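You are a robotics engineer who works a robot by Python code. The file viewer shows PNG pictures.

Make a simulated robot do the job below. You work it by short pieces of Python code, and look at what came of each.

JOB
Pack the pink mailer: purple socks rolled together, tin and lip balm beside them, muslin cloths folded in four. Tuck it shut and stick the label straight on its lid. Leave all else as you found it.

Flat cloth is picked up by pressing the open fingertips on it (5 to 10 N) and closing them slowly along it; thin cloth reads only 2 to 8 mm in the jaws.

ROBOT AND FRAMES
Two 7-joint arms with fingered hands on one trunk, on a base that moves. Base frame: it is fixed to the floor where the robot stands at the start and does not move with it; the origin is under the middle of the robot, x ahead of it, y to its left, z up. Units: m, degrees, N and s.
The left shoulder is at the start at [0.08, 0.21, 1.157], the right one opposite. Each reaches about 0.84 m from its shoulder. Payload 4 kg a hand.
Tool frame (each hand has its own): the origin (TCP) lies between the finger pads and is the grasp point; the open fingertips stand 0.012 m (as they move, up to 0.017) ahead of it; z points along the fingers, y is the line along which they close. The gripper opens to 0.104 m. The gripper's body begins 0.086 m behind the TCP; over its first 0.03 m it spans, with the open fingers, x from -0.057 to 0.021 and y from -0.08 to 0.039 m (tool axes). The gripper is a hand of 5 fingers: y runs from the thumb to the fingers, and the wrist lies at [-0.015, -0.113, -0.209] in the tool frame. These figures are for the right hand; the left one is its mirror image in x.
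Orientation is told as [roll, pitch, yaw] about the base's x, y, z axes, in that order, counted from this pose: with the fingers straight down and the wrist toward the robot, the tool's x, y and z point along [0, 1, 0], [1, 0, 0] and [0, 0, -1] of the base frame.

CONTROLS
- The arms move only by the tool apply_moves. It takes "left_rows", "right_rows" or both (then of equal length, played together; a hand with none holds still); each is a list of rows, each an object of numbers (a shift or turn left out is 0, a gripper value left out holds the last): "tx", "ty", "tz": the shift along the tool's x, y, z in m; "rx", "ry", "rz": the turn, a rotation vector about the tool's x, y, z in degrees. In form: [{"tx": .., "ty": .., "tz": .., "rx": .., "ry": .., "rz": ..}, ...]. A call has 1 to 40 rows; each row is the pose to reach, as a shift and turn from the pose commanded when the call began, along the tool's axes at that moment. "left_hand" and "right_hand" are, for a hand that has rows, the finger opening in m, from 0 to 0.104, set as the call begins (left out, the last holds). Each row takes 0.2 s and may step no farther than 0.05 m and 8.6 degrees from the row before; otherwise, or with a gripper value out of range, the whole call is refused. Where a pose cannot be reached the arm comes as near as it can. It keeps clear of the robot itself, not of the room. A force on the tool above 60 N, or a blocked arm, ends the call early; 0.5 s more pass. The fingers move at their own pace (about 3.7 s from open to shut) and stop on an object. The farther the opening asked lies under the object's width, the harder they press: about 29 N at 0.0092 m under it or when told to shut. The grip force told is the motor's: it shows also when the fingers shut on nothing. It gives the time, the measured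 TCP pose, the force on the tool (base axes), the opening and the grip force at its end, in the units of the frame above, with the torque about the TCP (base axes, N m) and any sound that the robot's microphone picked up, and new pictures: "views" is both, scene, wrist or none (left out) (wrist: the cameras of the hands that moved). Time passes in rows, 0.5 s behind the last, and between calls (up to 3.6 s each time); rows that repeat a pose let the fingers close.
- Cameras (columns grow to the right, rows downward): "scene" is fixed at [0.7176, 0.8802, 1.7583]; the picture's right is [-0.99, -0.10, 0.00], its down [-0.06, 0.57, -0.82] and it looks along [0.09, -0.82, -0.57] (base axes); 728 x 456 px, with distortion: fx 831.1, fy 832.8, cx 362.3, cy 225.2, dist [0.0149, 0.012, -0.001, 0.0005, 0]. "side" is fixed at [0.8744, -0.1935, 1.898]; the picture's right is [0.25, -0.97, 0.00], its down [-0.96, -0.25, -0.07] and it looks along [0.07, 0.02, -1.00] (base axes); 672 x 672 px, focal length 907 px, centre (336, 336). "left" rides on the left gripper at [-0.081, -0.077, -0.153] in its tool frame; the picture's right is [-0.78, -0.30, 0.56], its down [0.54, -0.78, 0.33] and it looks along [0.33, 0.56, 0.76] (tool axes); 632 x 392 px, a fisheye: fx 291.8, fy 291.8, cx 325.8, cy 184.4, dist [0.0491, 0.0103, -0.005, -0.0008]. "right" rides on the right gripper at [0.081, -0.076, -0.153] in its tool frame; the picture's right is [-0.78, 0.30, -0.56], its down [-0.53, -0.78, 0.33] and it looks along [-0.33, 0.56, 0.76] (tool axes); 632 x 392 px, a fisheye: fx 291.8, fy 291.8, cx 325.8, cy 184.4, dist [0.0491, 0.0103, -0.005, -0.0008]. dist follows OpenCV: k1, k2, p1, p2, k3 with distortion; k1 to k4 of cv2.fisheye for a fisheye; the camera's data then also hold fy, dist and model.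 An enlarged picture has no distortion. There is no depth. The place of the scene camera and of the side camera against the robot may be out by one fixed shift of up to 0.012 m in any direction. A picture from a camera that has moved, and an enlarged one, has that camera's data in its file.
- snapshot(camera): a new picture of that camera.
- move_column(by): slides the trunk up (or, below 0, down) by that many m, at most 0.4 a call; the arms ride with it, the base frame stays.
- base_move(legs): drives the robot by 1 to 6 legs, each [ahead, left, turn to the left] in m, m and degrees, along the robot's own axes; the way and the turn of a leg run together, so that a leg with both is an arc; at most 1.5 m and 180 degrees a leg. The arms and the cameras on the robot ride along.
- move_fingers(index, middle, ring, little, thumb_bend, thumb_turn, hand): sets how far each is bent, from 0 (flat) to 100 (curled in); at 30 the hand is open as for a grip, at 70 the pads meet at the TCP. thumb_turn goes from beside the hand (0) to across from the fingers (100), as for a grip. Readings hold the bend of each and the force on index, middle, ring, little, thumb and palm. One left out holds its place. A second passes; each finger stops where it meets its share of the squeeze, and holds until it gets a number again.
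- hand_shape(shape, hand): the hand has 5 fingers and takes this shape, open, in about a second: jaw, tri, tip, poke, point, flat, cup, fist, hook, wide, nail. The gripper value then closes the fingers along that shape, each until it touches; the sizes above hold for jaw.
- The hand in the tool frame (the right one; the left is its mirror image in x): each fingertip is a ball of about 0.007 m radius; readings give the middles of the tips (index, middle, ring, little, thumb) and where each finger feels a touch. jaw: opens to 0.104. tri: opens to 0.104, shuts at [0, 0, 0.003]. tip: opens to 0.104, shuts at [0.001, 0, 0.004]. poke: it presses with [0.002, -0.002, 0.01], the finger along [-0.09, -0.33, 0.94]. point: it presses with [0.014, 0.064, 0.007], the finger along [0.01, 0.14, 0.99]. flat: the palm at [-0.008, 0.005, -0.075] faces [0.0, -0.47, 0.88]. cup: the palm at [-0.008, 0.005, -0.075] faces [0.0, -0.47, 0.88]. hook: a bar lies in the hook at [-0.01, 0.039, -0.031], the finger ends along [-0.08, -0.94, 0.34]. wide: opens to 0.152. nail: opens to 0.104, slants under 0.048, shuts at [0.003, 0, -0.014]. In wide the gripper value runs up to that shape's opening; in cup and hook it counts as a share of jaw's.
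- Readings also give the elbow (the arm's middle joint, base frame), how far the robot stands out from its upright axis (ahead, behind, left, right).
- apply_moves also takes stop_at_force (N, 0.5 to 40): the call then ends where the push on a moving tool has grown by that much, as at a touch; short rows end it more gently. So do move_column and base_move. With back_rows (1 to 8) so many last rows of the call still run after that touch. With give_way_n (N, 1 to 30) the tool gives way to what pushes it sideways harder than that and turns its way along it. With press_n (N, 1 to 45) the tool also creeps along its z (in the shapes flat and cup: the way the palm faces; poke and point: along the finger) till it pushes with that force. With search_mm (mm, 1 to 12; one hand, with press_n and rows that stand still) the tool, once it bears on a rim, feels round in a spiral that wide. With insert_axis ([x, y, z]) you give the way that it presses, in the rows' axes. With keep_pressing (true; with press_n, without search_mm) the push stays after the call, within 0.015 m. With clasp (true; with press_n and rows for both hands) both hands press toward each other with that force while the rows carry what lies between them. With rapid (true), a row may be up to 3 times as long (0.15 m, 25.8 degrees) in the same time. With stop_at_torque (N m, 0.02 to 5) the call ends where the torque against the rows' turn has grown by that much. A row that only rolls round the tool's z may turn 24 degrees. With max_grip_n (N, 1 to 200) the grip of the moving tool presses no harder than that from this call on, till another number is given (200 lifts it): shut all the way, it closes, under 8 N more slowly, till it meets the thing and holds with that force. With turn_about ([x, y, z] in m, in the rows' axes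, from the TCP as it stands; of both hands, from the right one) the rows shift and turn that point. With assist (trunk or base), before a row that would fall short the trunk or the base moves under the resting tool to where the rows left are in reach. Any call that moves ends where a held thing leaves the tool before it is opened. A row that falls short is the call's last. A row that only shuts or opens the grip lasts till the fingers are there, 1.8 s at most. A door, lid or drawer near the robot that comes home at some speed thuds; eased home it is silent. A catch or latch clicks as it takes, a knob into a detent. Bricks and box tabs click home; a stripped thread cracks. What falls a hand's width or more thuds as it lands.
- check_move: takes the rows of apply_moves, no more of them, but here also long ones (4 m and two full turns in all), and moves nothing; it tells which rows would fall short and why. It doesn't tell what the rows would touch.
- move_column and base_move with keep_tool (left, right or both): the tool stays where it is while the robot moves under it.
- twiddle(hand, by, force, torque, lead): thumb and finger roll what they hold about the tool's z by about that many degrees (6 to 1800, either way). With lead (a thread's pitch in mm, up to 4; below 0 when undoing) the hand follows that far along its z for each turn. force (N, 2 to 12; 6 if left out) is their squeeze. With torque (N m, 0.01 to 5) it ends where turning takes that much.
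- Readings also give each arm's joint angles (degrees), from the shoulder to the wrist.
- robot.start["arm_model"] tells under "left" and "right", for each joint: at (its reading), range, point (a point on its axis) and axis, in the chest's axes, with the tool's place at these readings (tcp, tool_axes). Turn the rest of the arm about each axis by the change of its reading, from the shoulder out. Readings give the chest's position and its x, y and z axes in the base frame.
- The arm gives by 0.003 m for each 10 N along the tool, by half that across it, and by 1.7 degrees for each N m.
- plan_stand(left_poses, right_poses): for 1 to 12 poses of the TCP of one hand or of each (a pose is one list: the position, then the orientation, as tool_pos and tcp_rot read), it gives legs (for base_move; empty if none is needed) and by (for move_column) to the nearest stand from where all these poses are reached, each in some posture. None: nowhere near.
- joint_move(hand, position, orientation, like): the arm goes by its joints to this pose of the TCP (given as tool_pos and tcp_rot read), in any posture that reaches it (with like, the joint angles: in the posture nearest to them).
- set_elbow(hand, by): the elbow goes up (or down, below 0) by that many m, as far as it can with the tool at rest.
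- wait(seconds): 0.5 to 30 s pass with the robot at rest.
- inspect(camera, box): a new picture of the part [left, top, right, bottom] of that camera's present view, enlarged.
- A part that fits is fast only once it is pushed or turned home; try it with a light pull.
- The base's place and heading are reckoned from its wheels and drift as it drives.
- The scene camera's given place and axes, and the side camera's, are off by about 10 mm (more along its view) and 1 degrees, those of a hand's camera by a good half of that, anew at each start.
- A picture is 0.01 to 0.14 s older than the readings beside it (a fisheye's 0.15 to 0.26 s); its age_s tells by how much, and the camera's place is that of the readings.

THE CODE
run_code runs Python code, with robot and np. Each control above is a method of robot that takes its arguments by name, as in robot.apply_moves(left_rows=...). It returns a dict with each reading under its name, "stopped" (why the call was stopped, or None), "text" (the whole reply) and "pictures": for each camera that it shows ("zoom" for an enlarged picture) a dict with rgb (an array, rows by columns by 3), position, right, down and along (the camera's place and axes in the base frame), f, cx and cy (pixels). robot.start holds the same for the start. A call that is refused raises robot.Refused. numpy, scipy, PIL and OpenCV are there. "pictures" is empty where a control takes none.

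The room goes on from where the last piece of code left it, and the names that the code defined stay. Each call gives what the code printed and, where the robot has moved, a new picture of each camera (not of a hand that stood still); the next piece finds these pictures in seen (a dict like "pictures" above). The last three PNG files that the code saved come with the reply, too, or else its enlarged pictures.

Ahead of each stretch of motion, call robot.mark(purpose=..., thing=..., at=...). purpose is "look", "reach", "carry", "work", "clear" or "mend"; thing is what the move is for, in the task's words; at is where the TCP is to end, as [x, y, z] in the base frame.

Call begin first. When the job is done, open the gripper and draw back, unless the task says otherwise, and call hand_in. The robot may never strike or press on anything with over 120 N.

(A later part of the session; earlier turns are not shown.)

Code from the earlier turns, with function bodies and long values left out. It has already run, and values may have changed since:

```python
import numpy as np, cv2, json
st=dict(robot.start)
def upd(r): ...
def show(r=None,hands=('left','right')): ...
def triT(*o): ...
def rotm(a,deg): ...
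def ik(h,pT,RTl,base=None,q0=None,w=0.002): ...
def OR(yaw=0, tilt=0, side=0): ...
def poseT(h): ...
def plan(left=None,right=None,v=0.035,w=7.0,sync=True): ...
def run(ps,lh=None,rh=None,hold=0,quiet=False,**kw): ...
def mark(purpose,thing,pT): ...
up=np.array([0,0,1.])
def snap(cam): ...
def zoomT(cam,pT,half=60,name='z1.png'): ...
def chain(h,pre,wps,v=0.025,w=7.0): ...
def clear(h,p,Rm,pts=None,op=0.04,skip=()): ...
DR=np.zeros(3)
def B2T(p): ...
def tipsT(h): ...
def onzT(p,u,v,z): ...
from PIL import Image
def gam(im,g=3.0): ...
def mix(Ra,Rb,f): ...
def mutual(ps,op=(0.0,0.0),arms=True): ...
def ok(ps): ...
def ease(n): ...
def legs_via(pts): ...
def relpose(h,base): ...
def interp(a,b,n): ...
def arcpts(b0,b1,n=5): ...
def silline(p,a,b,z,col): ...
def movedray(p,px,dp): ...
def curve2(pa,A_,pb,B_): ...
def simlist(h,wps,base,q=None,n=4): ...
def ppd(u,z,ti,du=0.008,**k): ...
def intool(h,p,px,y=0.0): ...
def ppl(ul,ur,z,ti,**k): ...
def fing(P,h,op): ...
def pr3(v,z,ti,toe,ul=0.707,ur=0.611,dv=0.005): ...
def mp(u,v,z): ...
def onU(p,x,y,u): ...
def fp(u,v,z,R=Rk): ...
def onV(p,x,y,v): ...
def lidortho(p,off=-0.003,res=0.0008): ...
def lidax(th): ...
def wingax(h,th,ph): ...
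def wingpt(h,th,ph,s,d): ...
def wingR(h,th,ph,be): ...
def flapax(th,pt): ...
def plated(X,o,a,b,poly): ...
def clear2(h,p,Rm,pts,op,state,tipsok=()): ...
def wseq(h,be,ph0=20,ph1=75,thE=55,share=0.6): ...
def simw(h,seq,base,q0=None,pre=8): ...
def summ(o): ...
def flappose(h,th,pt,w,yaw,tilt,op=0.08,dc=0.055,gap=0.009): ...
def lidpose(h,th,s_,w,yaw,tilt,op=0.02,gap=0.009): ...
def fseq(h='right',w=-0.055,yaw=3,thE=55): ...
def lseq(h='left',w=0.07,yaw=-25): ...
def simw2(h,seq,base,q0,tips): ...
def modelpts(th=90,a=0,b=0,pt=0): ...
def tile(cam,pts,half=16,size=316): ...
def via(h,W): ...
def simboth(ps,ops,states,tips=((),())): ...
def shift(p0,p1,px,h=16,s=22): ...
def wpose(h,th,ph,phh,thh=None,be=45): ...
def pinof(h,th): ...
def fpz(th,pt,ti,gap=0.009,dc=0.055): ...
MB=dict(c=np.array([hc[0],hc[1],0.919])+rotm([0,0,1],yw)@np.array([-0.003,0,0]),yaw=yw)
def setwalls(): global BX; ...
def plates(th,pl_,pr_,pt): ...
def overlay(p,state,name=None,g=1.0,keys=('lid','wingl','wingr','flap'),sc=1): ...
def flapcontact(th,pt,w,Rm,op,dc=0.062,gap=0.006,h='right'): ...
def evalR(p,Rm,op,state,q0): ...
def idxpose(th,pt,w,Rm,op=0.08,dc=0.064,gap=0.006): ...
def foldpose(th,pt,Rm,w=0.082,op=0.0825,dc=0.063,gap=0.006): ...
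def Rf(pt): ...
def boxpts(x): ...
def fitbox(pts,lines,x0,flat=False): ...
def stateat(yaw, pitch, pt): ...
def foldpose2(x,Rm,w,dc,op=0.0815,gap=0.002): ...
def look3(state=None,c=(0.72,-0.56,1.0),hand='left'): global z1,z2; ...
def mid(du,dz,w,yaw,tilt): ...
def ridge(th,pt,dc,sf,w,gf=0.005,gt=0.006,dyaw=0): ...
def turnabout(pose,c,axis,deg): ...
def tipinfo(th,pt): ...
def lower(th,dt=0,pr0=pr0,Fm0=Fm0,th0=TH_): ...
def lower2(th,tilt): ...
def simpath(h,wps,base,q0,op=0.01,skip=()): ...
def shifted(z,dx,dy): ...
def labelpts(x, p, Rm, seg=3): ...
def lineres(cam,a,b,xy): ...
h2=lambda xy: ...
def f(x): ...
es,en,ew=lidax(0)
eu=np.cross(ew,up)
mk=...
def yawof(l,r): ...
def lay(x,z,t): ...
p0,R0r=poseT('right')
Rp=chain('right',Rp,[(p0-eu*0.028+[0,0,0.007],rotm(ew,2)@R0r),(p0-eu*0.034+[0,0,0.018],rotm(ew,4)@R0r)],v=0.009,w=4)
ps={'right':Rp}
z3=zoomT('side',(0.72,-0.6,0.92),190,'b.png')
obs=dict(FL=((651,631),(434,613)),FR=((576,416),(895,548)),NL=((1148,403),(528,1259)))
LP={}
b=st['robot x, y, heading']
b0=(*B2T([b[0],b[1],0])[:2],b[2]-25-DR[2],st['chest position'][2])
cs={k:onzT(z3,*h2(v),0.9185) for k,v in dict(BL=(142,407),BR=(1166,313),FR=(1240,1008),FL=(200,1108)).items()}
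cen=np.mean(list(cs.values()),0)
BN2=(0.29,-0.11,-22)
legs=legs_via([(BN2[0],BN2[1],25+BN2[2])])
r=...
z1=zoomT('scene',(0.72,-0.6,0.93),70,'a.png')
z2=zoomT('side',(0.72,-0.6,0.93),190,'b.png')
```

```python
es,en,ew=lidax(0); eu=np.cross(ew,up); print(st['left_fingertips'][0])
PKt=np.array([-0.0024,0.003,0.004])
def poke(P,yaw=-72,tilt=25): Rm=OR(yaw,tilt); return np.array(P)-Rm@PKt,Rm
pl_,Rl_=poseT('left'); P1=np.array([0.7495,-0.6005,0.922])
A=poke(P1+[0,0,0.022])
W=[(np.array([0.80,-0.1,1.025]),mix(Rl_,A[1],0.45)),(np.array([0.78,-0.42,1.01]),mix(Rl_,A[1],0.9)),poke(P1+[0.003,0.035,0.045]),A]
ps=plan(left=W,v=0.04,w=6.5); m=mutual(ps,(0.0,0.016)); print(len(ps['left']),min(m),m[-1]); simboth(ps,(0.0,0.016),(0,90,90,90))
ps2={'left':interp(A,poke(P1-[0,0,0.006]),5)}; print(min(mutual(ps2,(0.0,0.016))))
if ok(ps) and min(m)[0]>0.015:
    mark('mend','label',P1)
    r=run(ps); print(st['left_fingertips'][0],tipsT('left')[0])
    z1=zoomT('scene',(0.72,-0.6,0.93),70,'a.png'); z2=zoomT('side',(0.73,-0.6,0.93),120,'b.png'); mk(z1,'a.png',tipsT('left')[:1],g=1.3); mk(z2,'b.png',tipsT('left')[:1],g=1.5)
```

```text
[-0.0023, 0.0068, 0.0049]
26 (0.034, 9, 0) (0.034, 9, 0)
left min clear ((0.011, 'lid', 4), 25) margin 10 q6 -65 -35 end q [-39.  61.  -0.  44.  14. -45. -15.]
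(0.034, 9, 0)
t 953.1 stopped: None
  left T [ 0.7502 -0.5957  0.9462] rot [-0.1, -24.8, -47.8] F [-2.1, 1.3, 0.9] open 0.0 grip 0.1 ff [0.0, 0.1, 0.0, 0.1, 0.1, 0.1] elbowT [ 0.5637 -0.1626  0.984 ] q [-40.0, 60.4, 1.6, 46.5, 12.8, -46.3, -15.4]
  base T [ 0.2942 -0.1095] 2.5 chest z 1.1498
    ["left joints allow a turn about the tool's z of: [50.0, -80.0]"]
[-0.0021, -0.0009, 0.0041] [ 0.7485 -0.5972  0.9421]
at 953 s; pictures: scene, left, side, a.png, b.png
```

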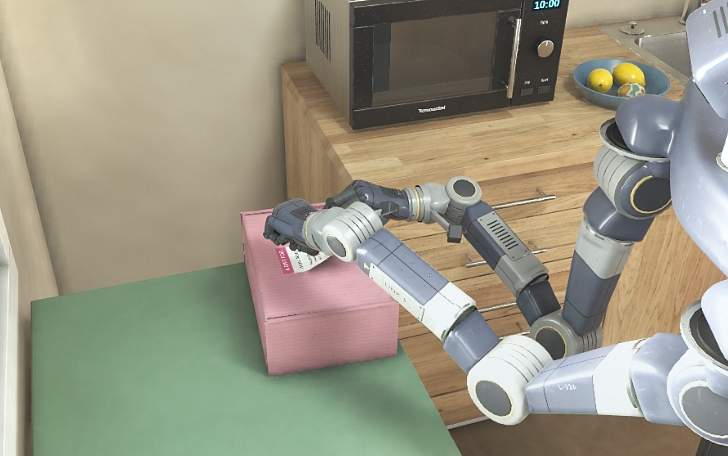

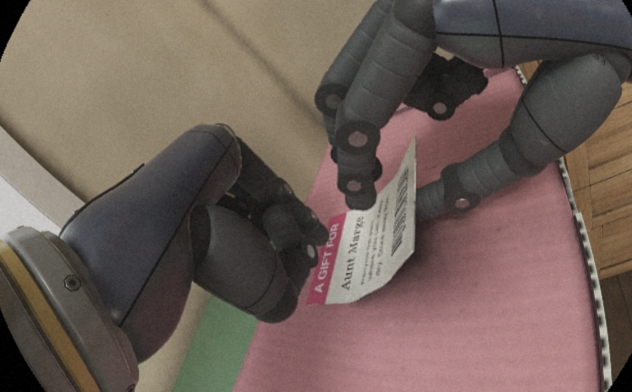

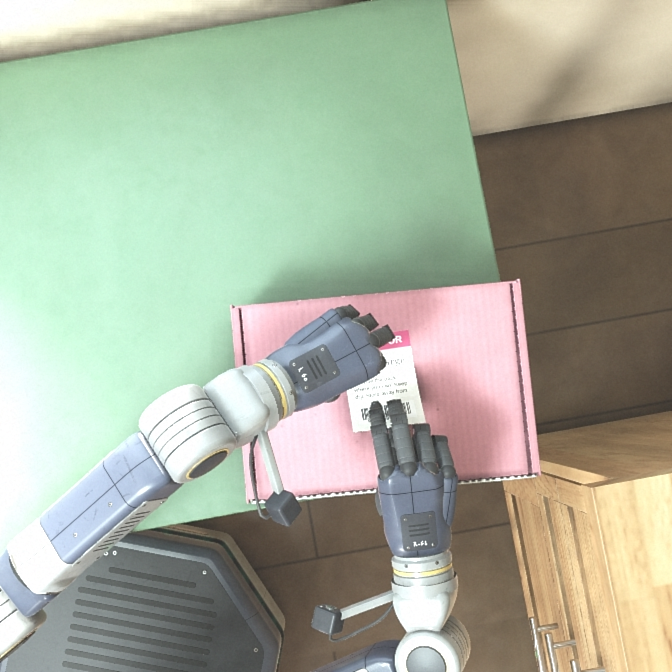

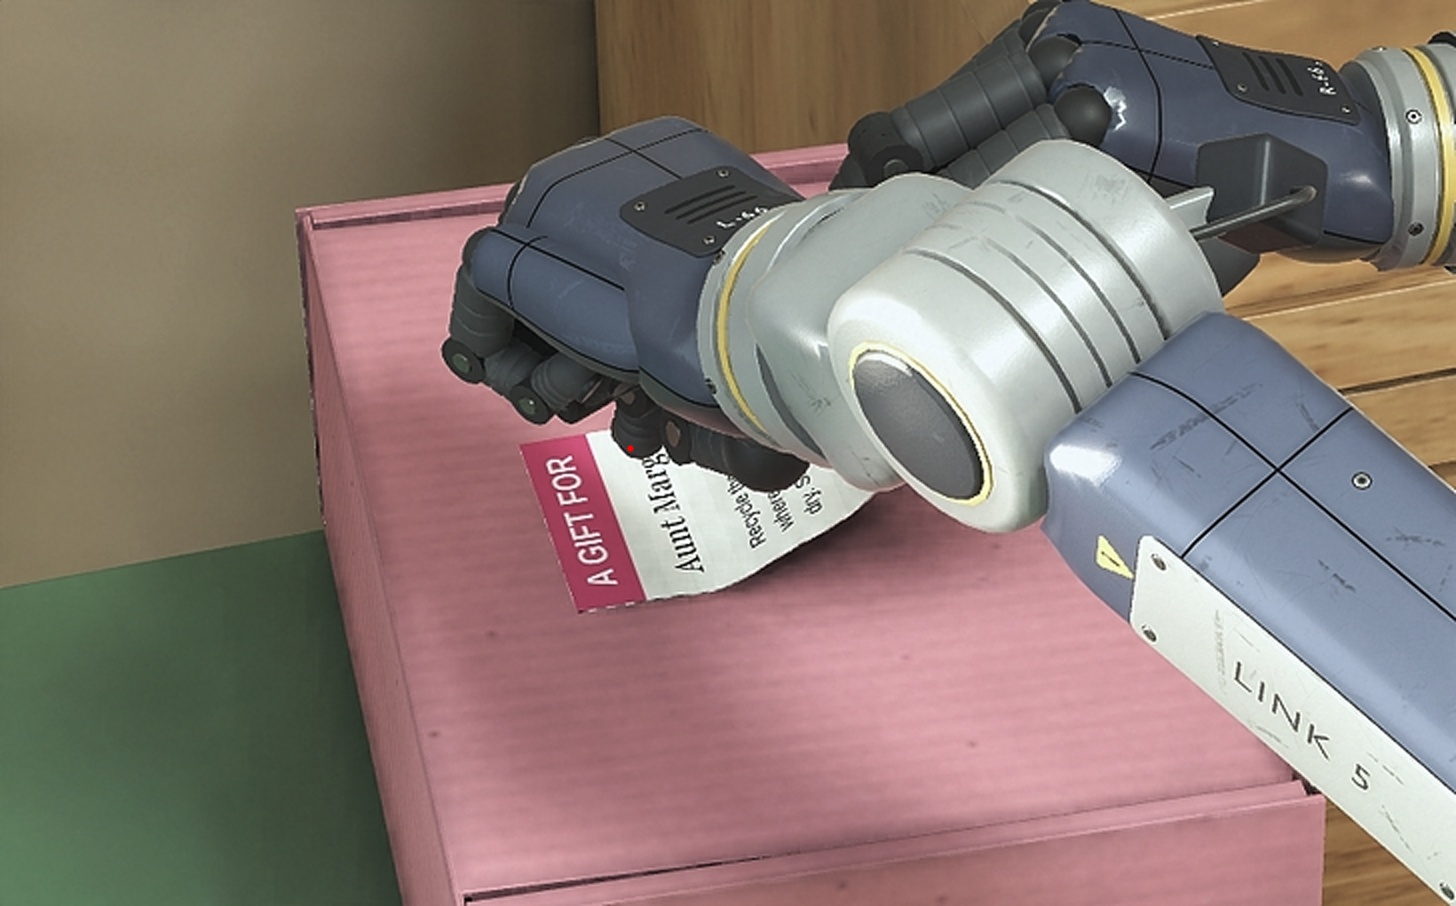

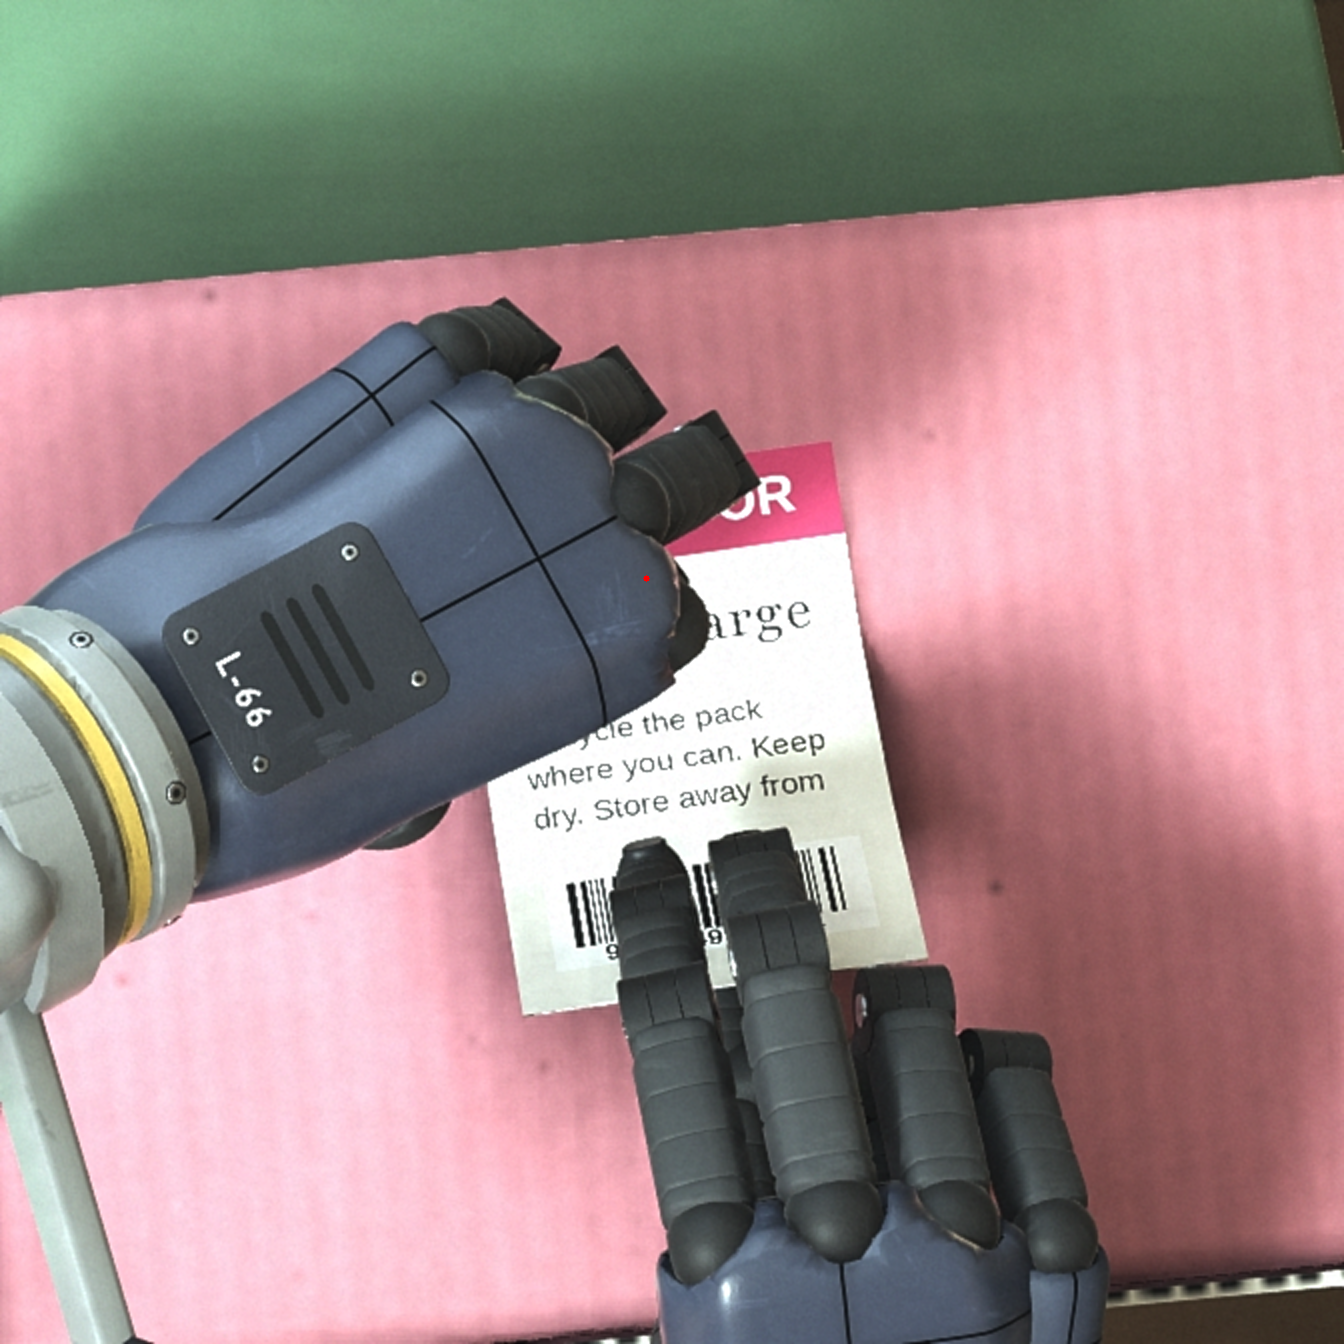

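```python
PKt=np.array([-0.0021,-0.0005,0.004])
tg=poke(P1-[0,0,0.006]); ps={'left':interp(poseT('left'),tg,7)}
if ok(ps):
    mark('mend','label',P1)
    r=run(ps,stop_at_force=7); print(st['left_fingertips'][0],tipsT('left')[0],st['left_touch'])
    z1=zoomT('scene',(0.72,-0.6,0.93),70,'a.png'); mk(z1,'a.png',tipsT('left')[:1],g=1.3)
```

```text
t 955.0 stopped: None
  left T [ 0.7511 -0.5981  0.9228] rot [0.3, -25.3, -48.0] F [-2.3, 1.3, 3.6] open 0.0 grip 0.1 ff [4.4, 0.0, 0.0, 0.0, 0.0, 0.0] elbowT [ 0.5618 -0.1596  0.978 ] q [-40.0, 58.9, 1.5, 44.1, 13.7, -42.0, -16.8]
  base T [ 0.2941 -0.1095] 2.5 chest z 1.1499
   off target left 0.003 0.4
    ["left joints allow a turn about the tool's z of: [40.0, -80.0]"]
[-0.0022, -0.0008, 0.0032] [ 0.7492 -0.5994  0.9196] [[-0.0042, 0.0018, 0.0104], None, None, None, None]
at 955 s; pictures: scene, left, side, a.png
```

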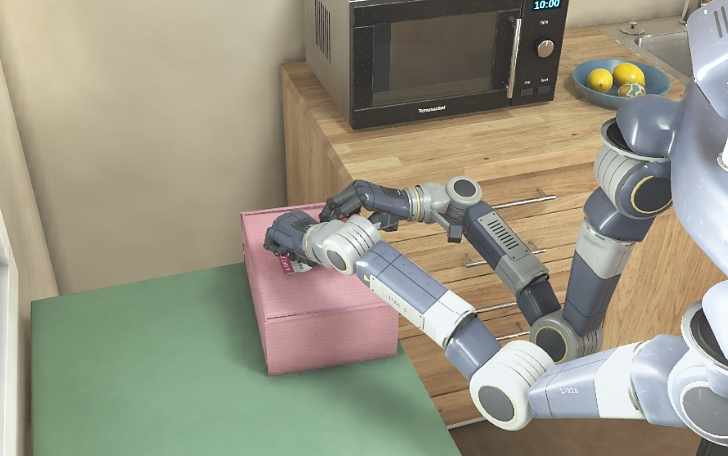

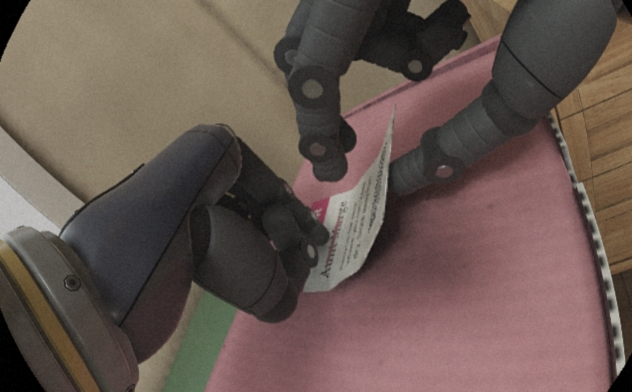

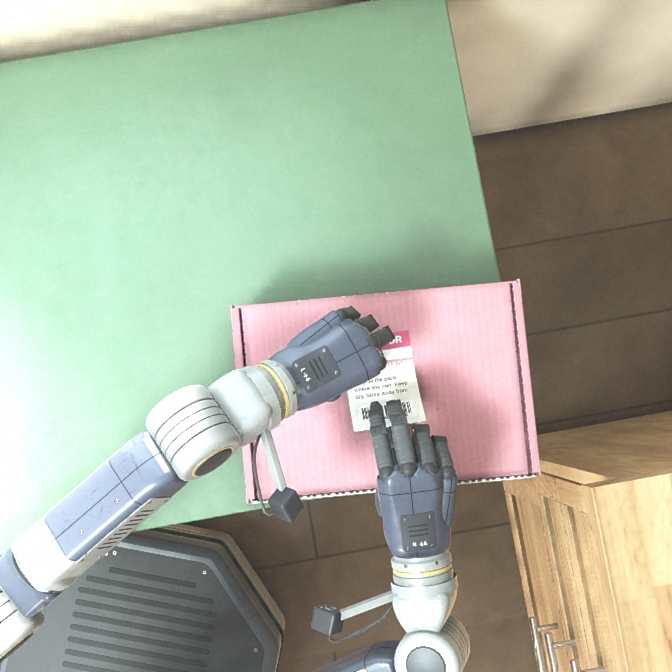

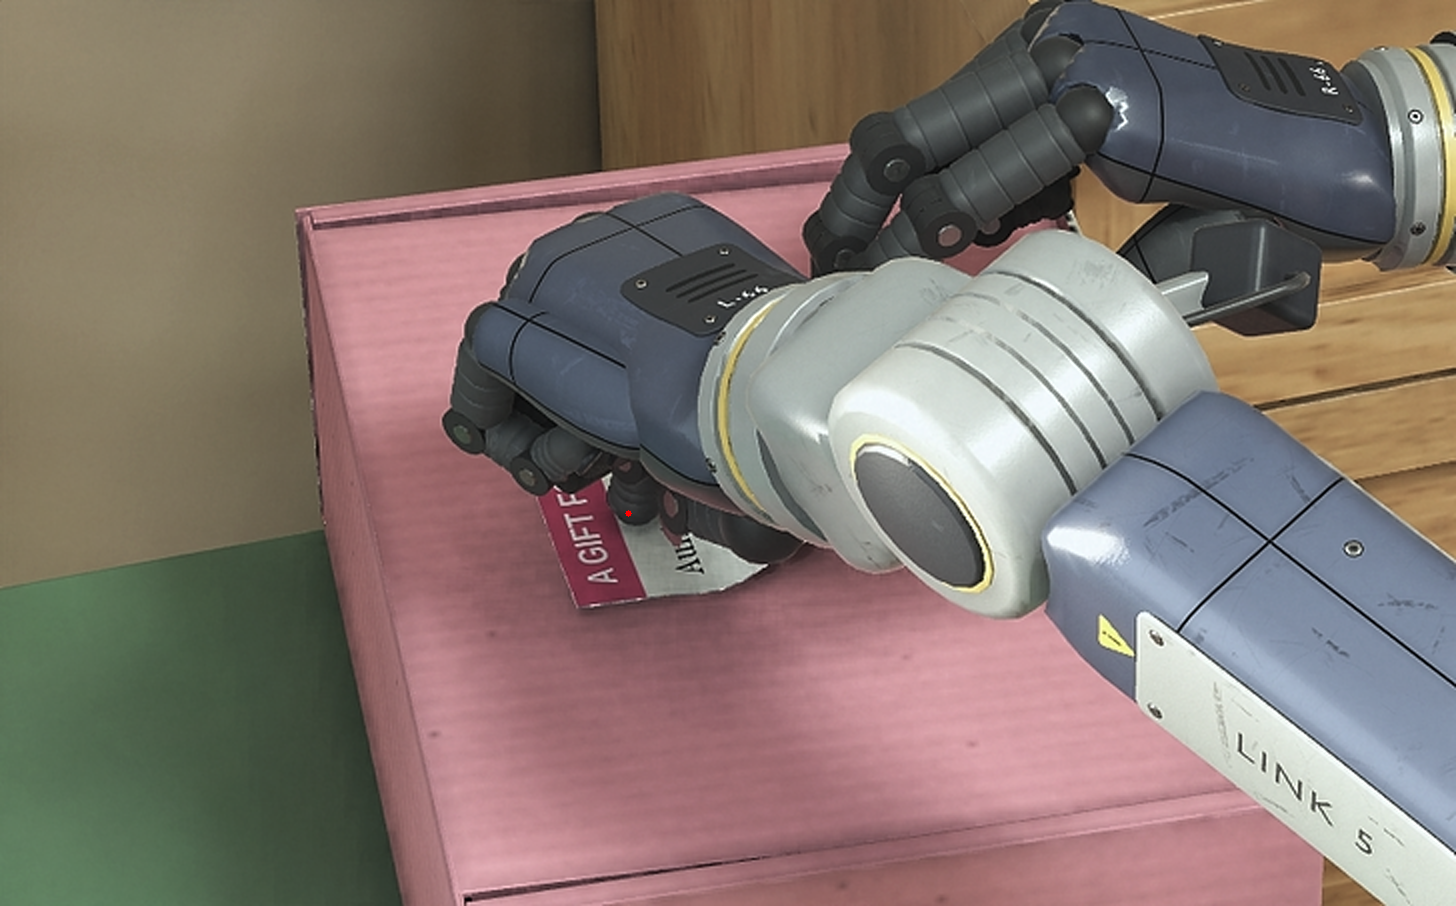

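```python
pl_,Rl_=poseT('left'); p0,R0r=poseT('right')
Rp=[(p0,R0r)]+[(p0-eu*0.024*f+[0,0,-0.006*f],R0r) for f in ease(6)]
Lp=[(pl_-[0,0,0.002],Rl_)]*len(Rp); ps={'left':Lp,'right':Rp}
if ok(ps):
    mark('mend','label stuck to the thumb',Rp[-1][0])
    r=run(ps,stop_at_force=10); print(st['right_fingertips'][4],st['right_touch'],st['left_touch'])
    z2=zoomT('side',(0.72,-0.6,0.93),190,'b.png'); mk(z2,'b.png',list(BX.values()),g=1.5)
    Image.fromarray(gam(snap('left')['rgb'],0.8)).resize((1264,784),Image.BICUBIC).save('a.png')
```

```text
t 956.8 stopped: None
  left T [ 0.751  -0.5982  0.9225] rot [0.2, -25.5, -48.0] F [-2.8, 0.8, 5.3] open 0.0 grip 0.0 ff [6.3, 0.0, 0.0, 0.0, 0.0, 0.1] elbowT [ 0.5622 -0.1587  0.977 ] q [-40.0, 58.8, 1.5, 44.1, 13.8, -41.8, -16.9]
  right T [ 0.6565 -0.5921  0.9518] rot [1.8, -57.1, 19.0] F [1.4, 0.3, 2.0] open 0.0148 grip 0.1 ff [0.0, 0.1, 0.1, 0.1, 0.0, 0.0] elbowT [ 0.3413 -0.3252  0.854 ] q [-10.8, 11.3, 59.7, 103.7, 77.0, -69.5, -70.2]
  base T [ 0.2942 -0.1095] 2.5 chest z 1.1498
    ["left joints allow a turn about the tool's z of: [40.0, -80.0]", "right joints allow a turn about the tool's z of: [30.0, -270.0]"]
[-0.0001, -0.0155, 0.0023] [None, None, None, None, [-0.0003, -0.012, 0.0018]] [[-0.0047, 0.0027, 0.0104], None, None, None, None]
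at 957 s; pictures: scene, right, side, b.png, a.png
```

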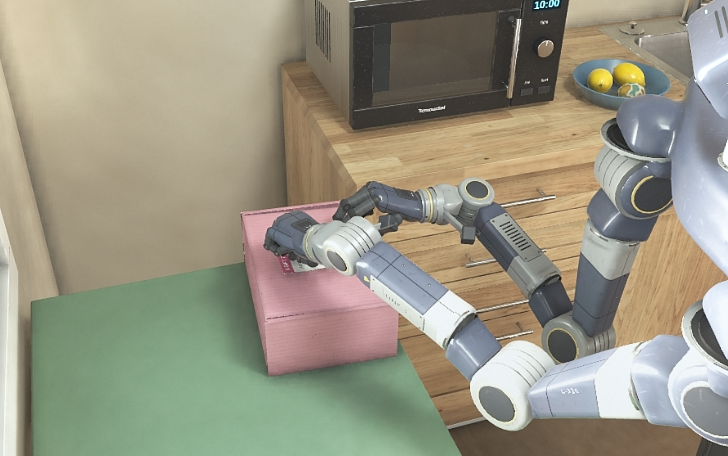

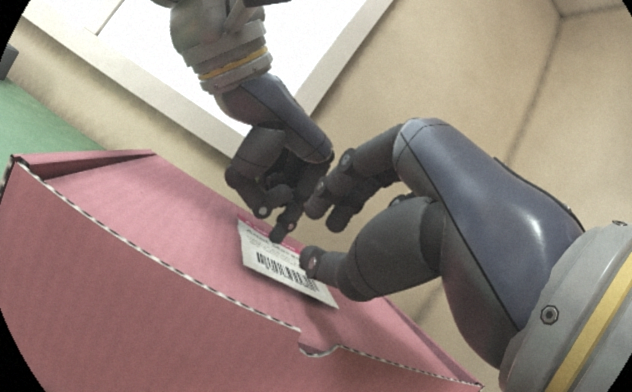

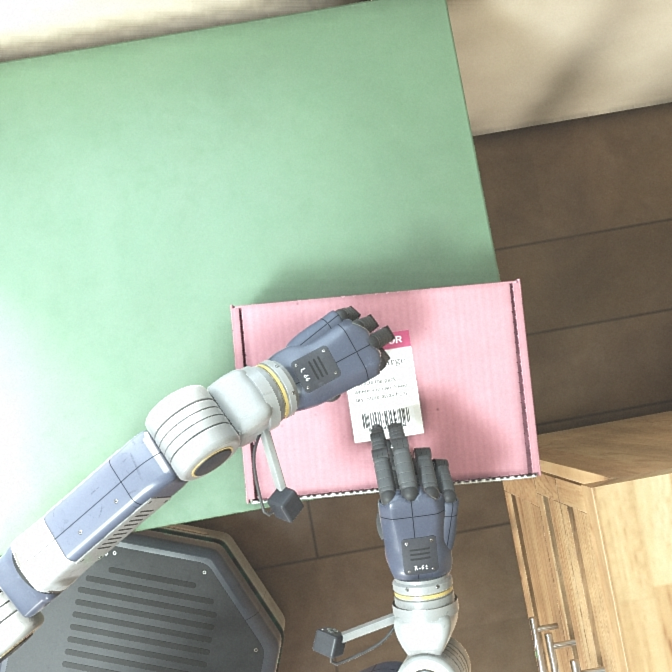

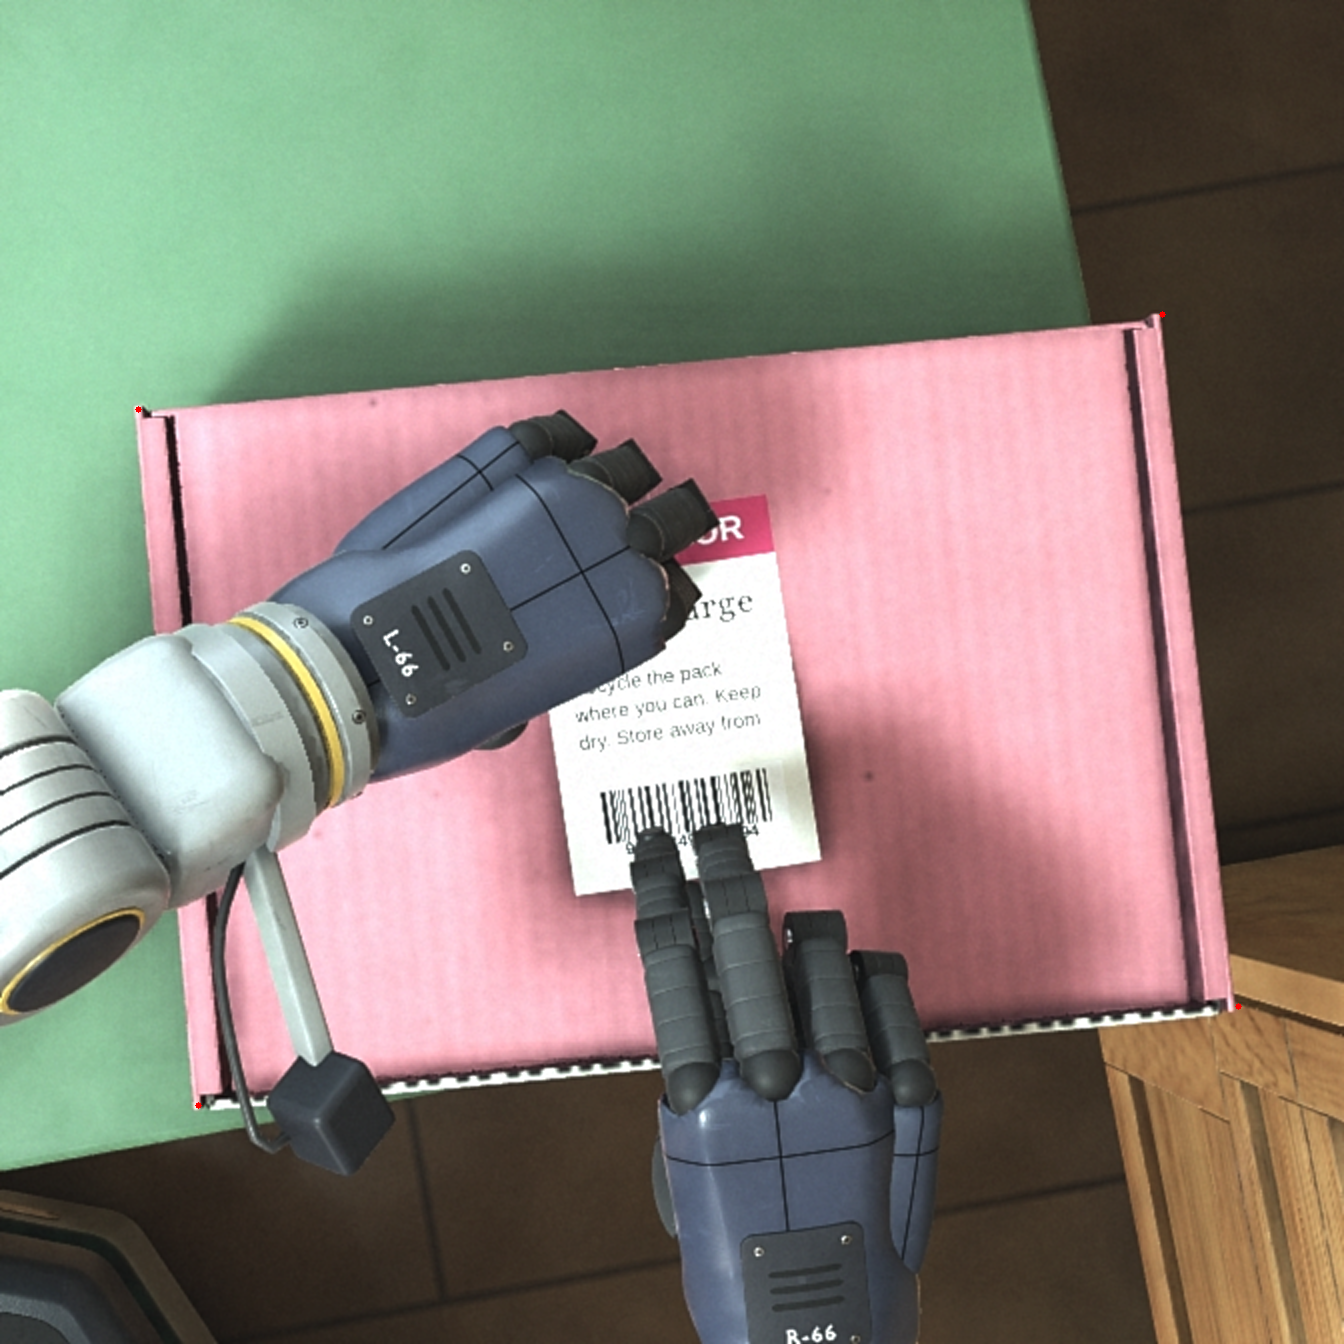

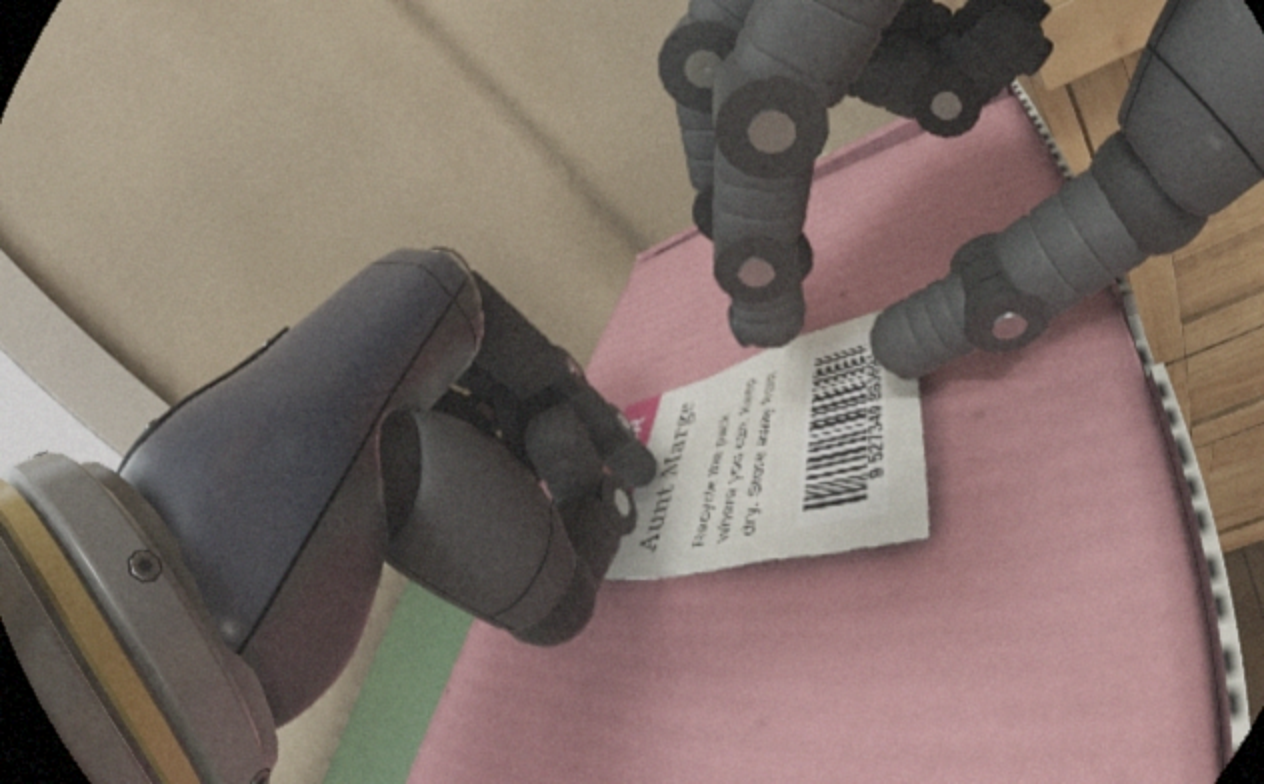

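```python
pl_,Rl_=poseT('left'); p0,R0r=poseT('right'); T0=tipsT('left')[0]; dz=np.array([0,0,0.0047])
la=rotm(up,-2.9)@np.array([1.,0,0])
def fp(d,z): return np.r_[(T0-la*d)[:2],z]+dz+(pl_-T0),Rl_
Lp=[fp(0.001,0.920),fp(0.009,0.928),fp(0.024,0.930),fp(0.034,0.926),fp(0.037,0.919),fp(0.037,0.9152),fp(0.037,0.9152),fp(0.038,0.920),fp(0.046,0.927),fp(0.061,0.929),fp(0.072,0.925),fp(0.075,0.918),fp(0.075,0.9143),fp(0.075,0.9143)]
FW=MB['c']-eu*0.209; Rpush=OR(-3.5,52); tipl=np.array([0,0.0145,0.004])
def pushpose(d): return np.r_[(FW+eu*(d-0.007))[:2],0.889]+ew*(-0.003)-Rpush@tipl,Rpush
W=[(p0-eu*0.03+[0,0,0.006],R0r),(p0-eu*0.07+[0,0,-0.002],mix(R0r,Rpush,0.4)),(pushpose(-0.02)[0]+[0,0,0.03],mix(R0r,Rpush,0.8)),pushpose(-0.012)]
Rp=plan(right=W,v=0.014,w=5)['right']; print(len(Rp),len(Lp),Rp[-1][0])
n=max(len(Rp),len(Lp)); Rp+= [Rp[-1]]*(n-len(Rp)); Lp+=[Lp[-1]]*(n-len(Lp))
ps={'left':Lp,'right':Rp}; m=mutual(ps,(0.0,0.016)); print([x[0] for x in m])
print([clear2('right',p,Rm,None,0.016,(0,90,90,90))[:2] for p,Rm in Rp]); simboth({'right':Rp},(0,0.016),(0,90,90,90)); print(ok(ps))
```

```text
12 14 [ 0.573 -0.592  0.88 ]
[0.053, 0.055, 0.054, 0.054, 0.053, 0.055, 0.063, 0.074, 0.086, 0.084, 0.081, 0.077, 0.076, 0.076]
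[(0.009, 'lid'), (0.012, 'lid'), (0.013, 'lid'), (0.008, 'wallF'), (0.011, 'wallF'), (0.018, 'wallF'), (0.018, 'wallF'), (0.013, 'wallF'), (0.016, 'wallF'), (0.014, 'wallF'), (0.011, 'wallF'), (0.009, 'wallF'), (0.009, 'wallF'), (0.009, 'wallF')]
right min clear ((0.008, 'wallF', 4), 3) margin 37 q6 -77 -70 end q [ -7.  -3.  63. 101.  89. -73. -80.]
True
at 957 s; pictures: scene, side
```

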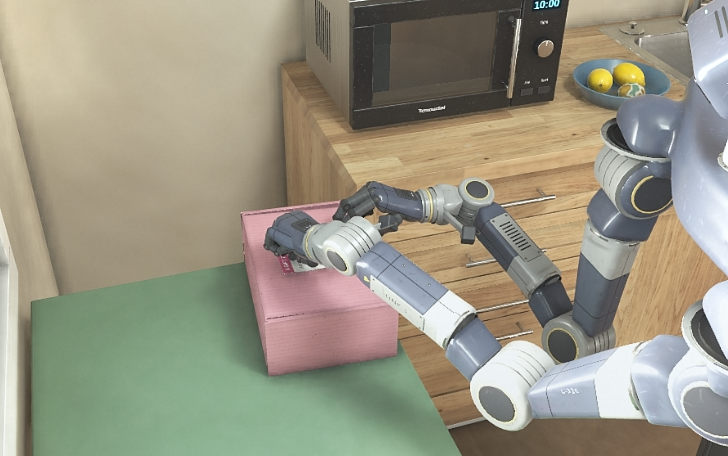

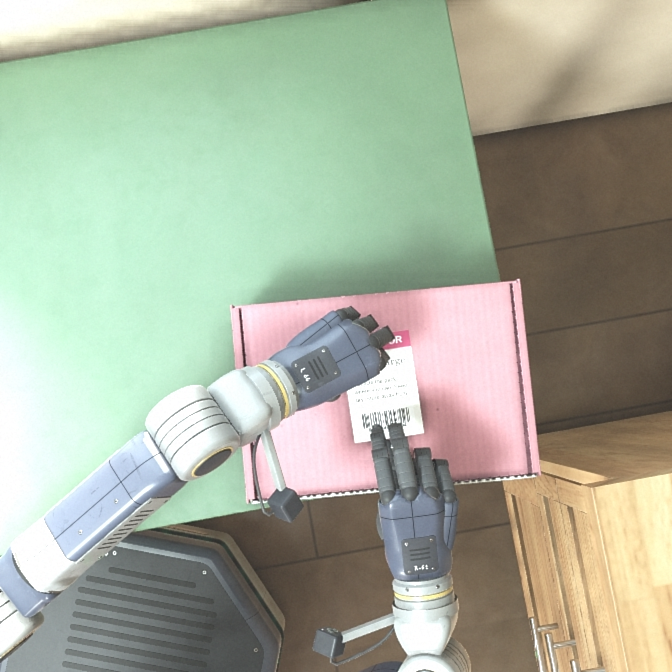

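```python
mark('work','label',Lp[5][0]-dz)
r=run({'left':Lp[:6],'right':Rp[:6]}); print(tipsT('left')[0])
Image.fromarray(gam(snap('left')['rgb'],0.8)).resize((1264,784),Image.BICUBIC).save('a.png')
if r['stopped'] is None and st['left_finger forces'][0]<12:
    cmd=Lp[5][0]-dz; meas=poseT('left')[0]; corr_=meas-cmd; print('offset',corr_)
    L2=[(p-dz+np.array([0,0,corr_[2]]),Rm) for p,Rm in Lp[7:13]]
    mark('work','label',Lp[12][0]-dz)
    r=run({'left':L2,'right':Rp[6:12]}); print(tipsT('left')[0],tipsT('right')[:2].round(4)); cmdL=Lp[12][0]-dz
    Image.fromarray(gam(snap('left')['rgb'],0.8)).resize((1264,784),Image.BICUBIC).save('b.png')
```

```text
t 958.5 stopped: None
  left T [ 0.7147 -0.5963  0.9208] rot [0.3, -25.3, -48.0] F [-3.2, -0.1, 3.7] open 0.0 grip 0.0 ff [4.2, 0.1, 0.0, 0.0, 0.0, 0.0] elbowT [ 0.541  -0.1547  0.96  ] q [-44.0, 54.7, 2.5, 51.4, 8.4, -44.3, -11.6]
  right T [ 0.5852 -0.5863  0.9479] rot [1.3, -54.9, 19.6] F [1.2, -0.1, 2.6] open 0.0148 grip 0.0 ff [0.0, 0.1, 0.0, 0.0, 0.0, 0.1] elbowT [ 0.3011 -0.3171  0.85  ] q [-6.3, 2.8, 63.9, 109.8, 84.4, -76.9, -68.2]
  base T [ 0.2941 -0.1095] 2.5 chest z 1.1499
    ["left joints allow a turn about the tool's z of: [60.0, -80.0]", "right joints allow a turn about the tool's z of: [140.0, -200.0]"]
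[ 0.7111 -0.597   0.9179]
offset [0.0006 0.     0.0031]
t 960.2 stopped: None
  left T [ 0.6754 -0.594   0.9193] rot [0.2, -25.5, -48.5] F [-2.6, 0.9, 2.8] open 0.0 grip 0.0 ff [3.1, 0.0, 0.0, 0.1, 0.0, 0.1] elbowT [ 0.5232 -0.1479  0.945 ] q [-47.4, 50.9, 1.6, 57.7, 4.5, -46.3, -6.5]
  right T [ 0.573  -0.5916  0.879 ] rot [0.0, -51.9, 20.4] F [3.1, 1.7, 2.5] open 0.0148 grip 0.1 ff [0.0, 0.0, 0.0, 0.1, 0.0, 0.0] elbowT [ 0.2617 -0.3072  0.852 ] q [-6.7, -4.8, 61.4, 101.6, 90.2, -72.1, -80.1]
  base T [ 0.2941 -0.1095] 2.5 chest z 1.1499
    ["left joints allow a turn about the tool's z of: [70.0, -90.0]", "right joints allow a turn about the tool's z of: [40.0, -280.0]"]
[ 0.6747 -0.5969  0.9171] [[ 0.5855 -0.5836  0.8883]
 [ 0.583  -0.6013  0.888 ]]
at 960 s; pictures: scene, right, left, side, a.png, b.png
```

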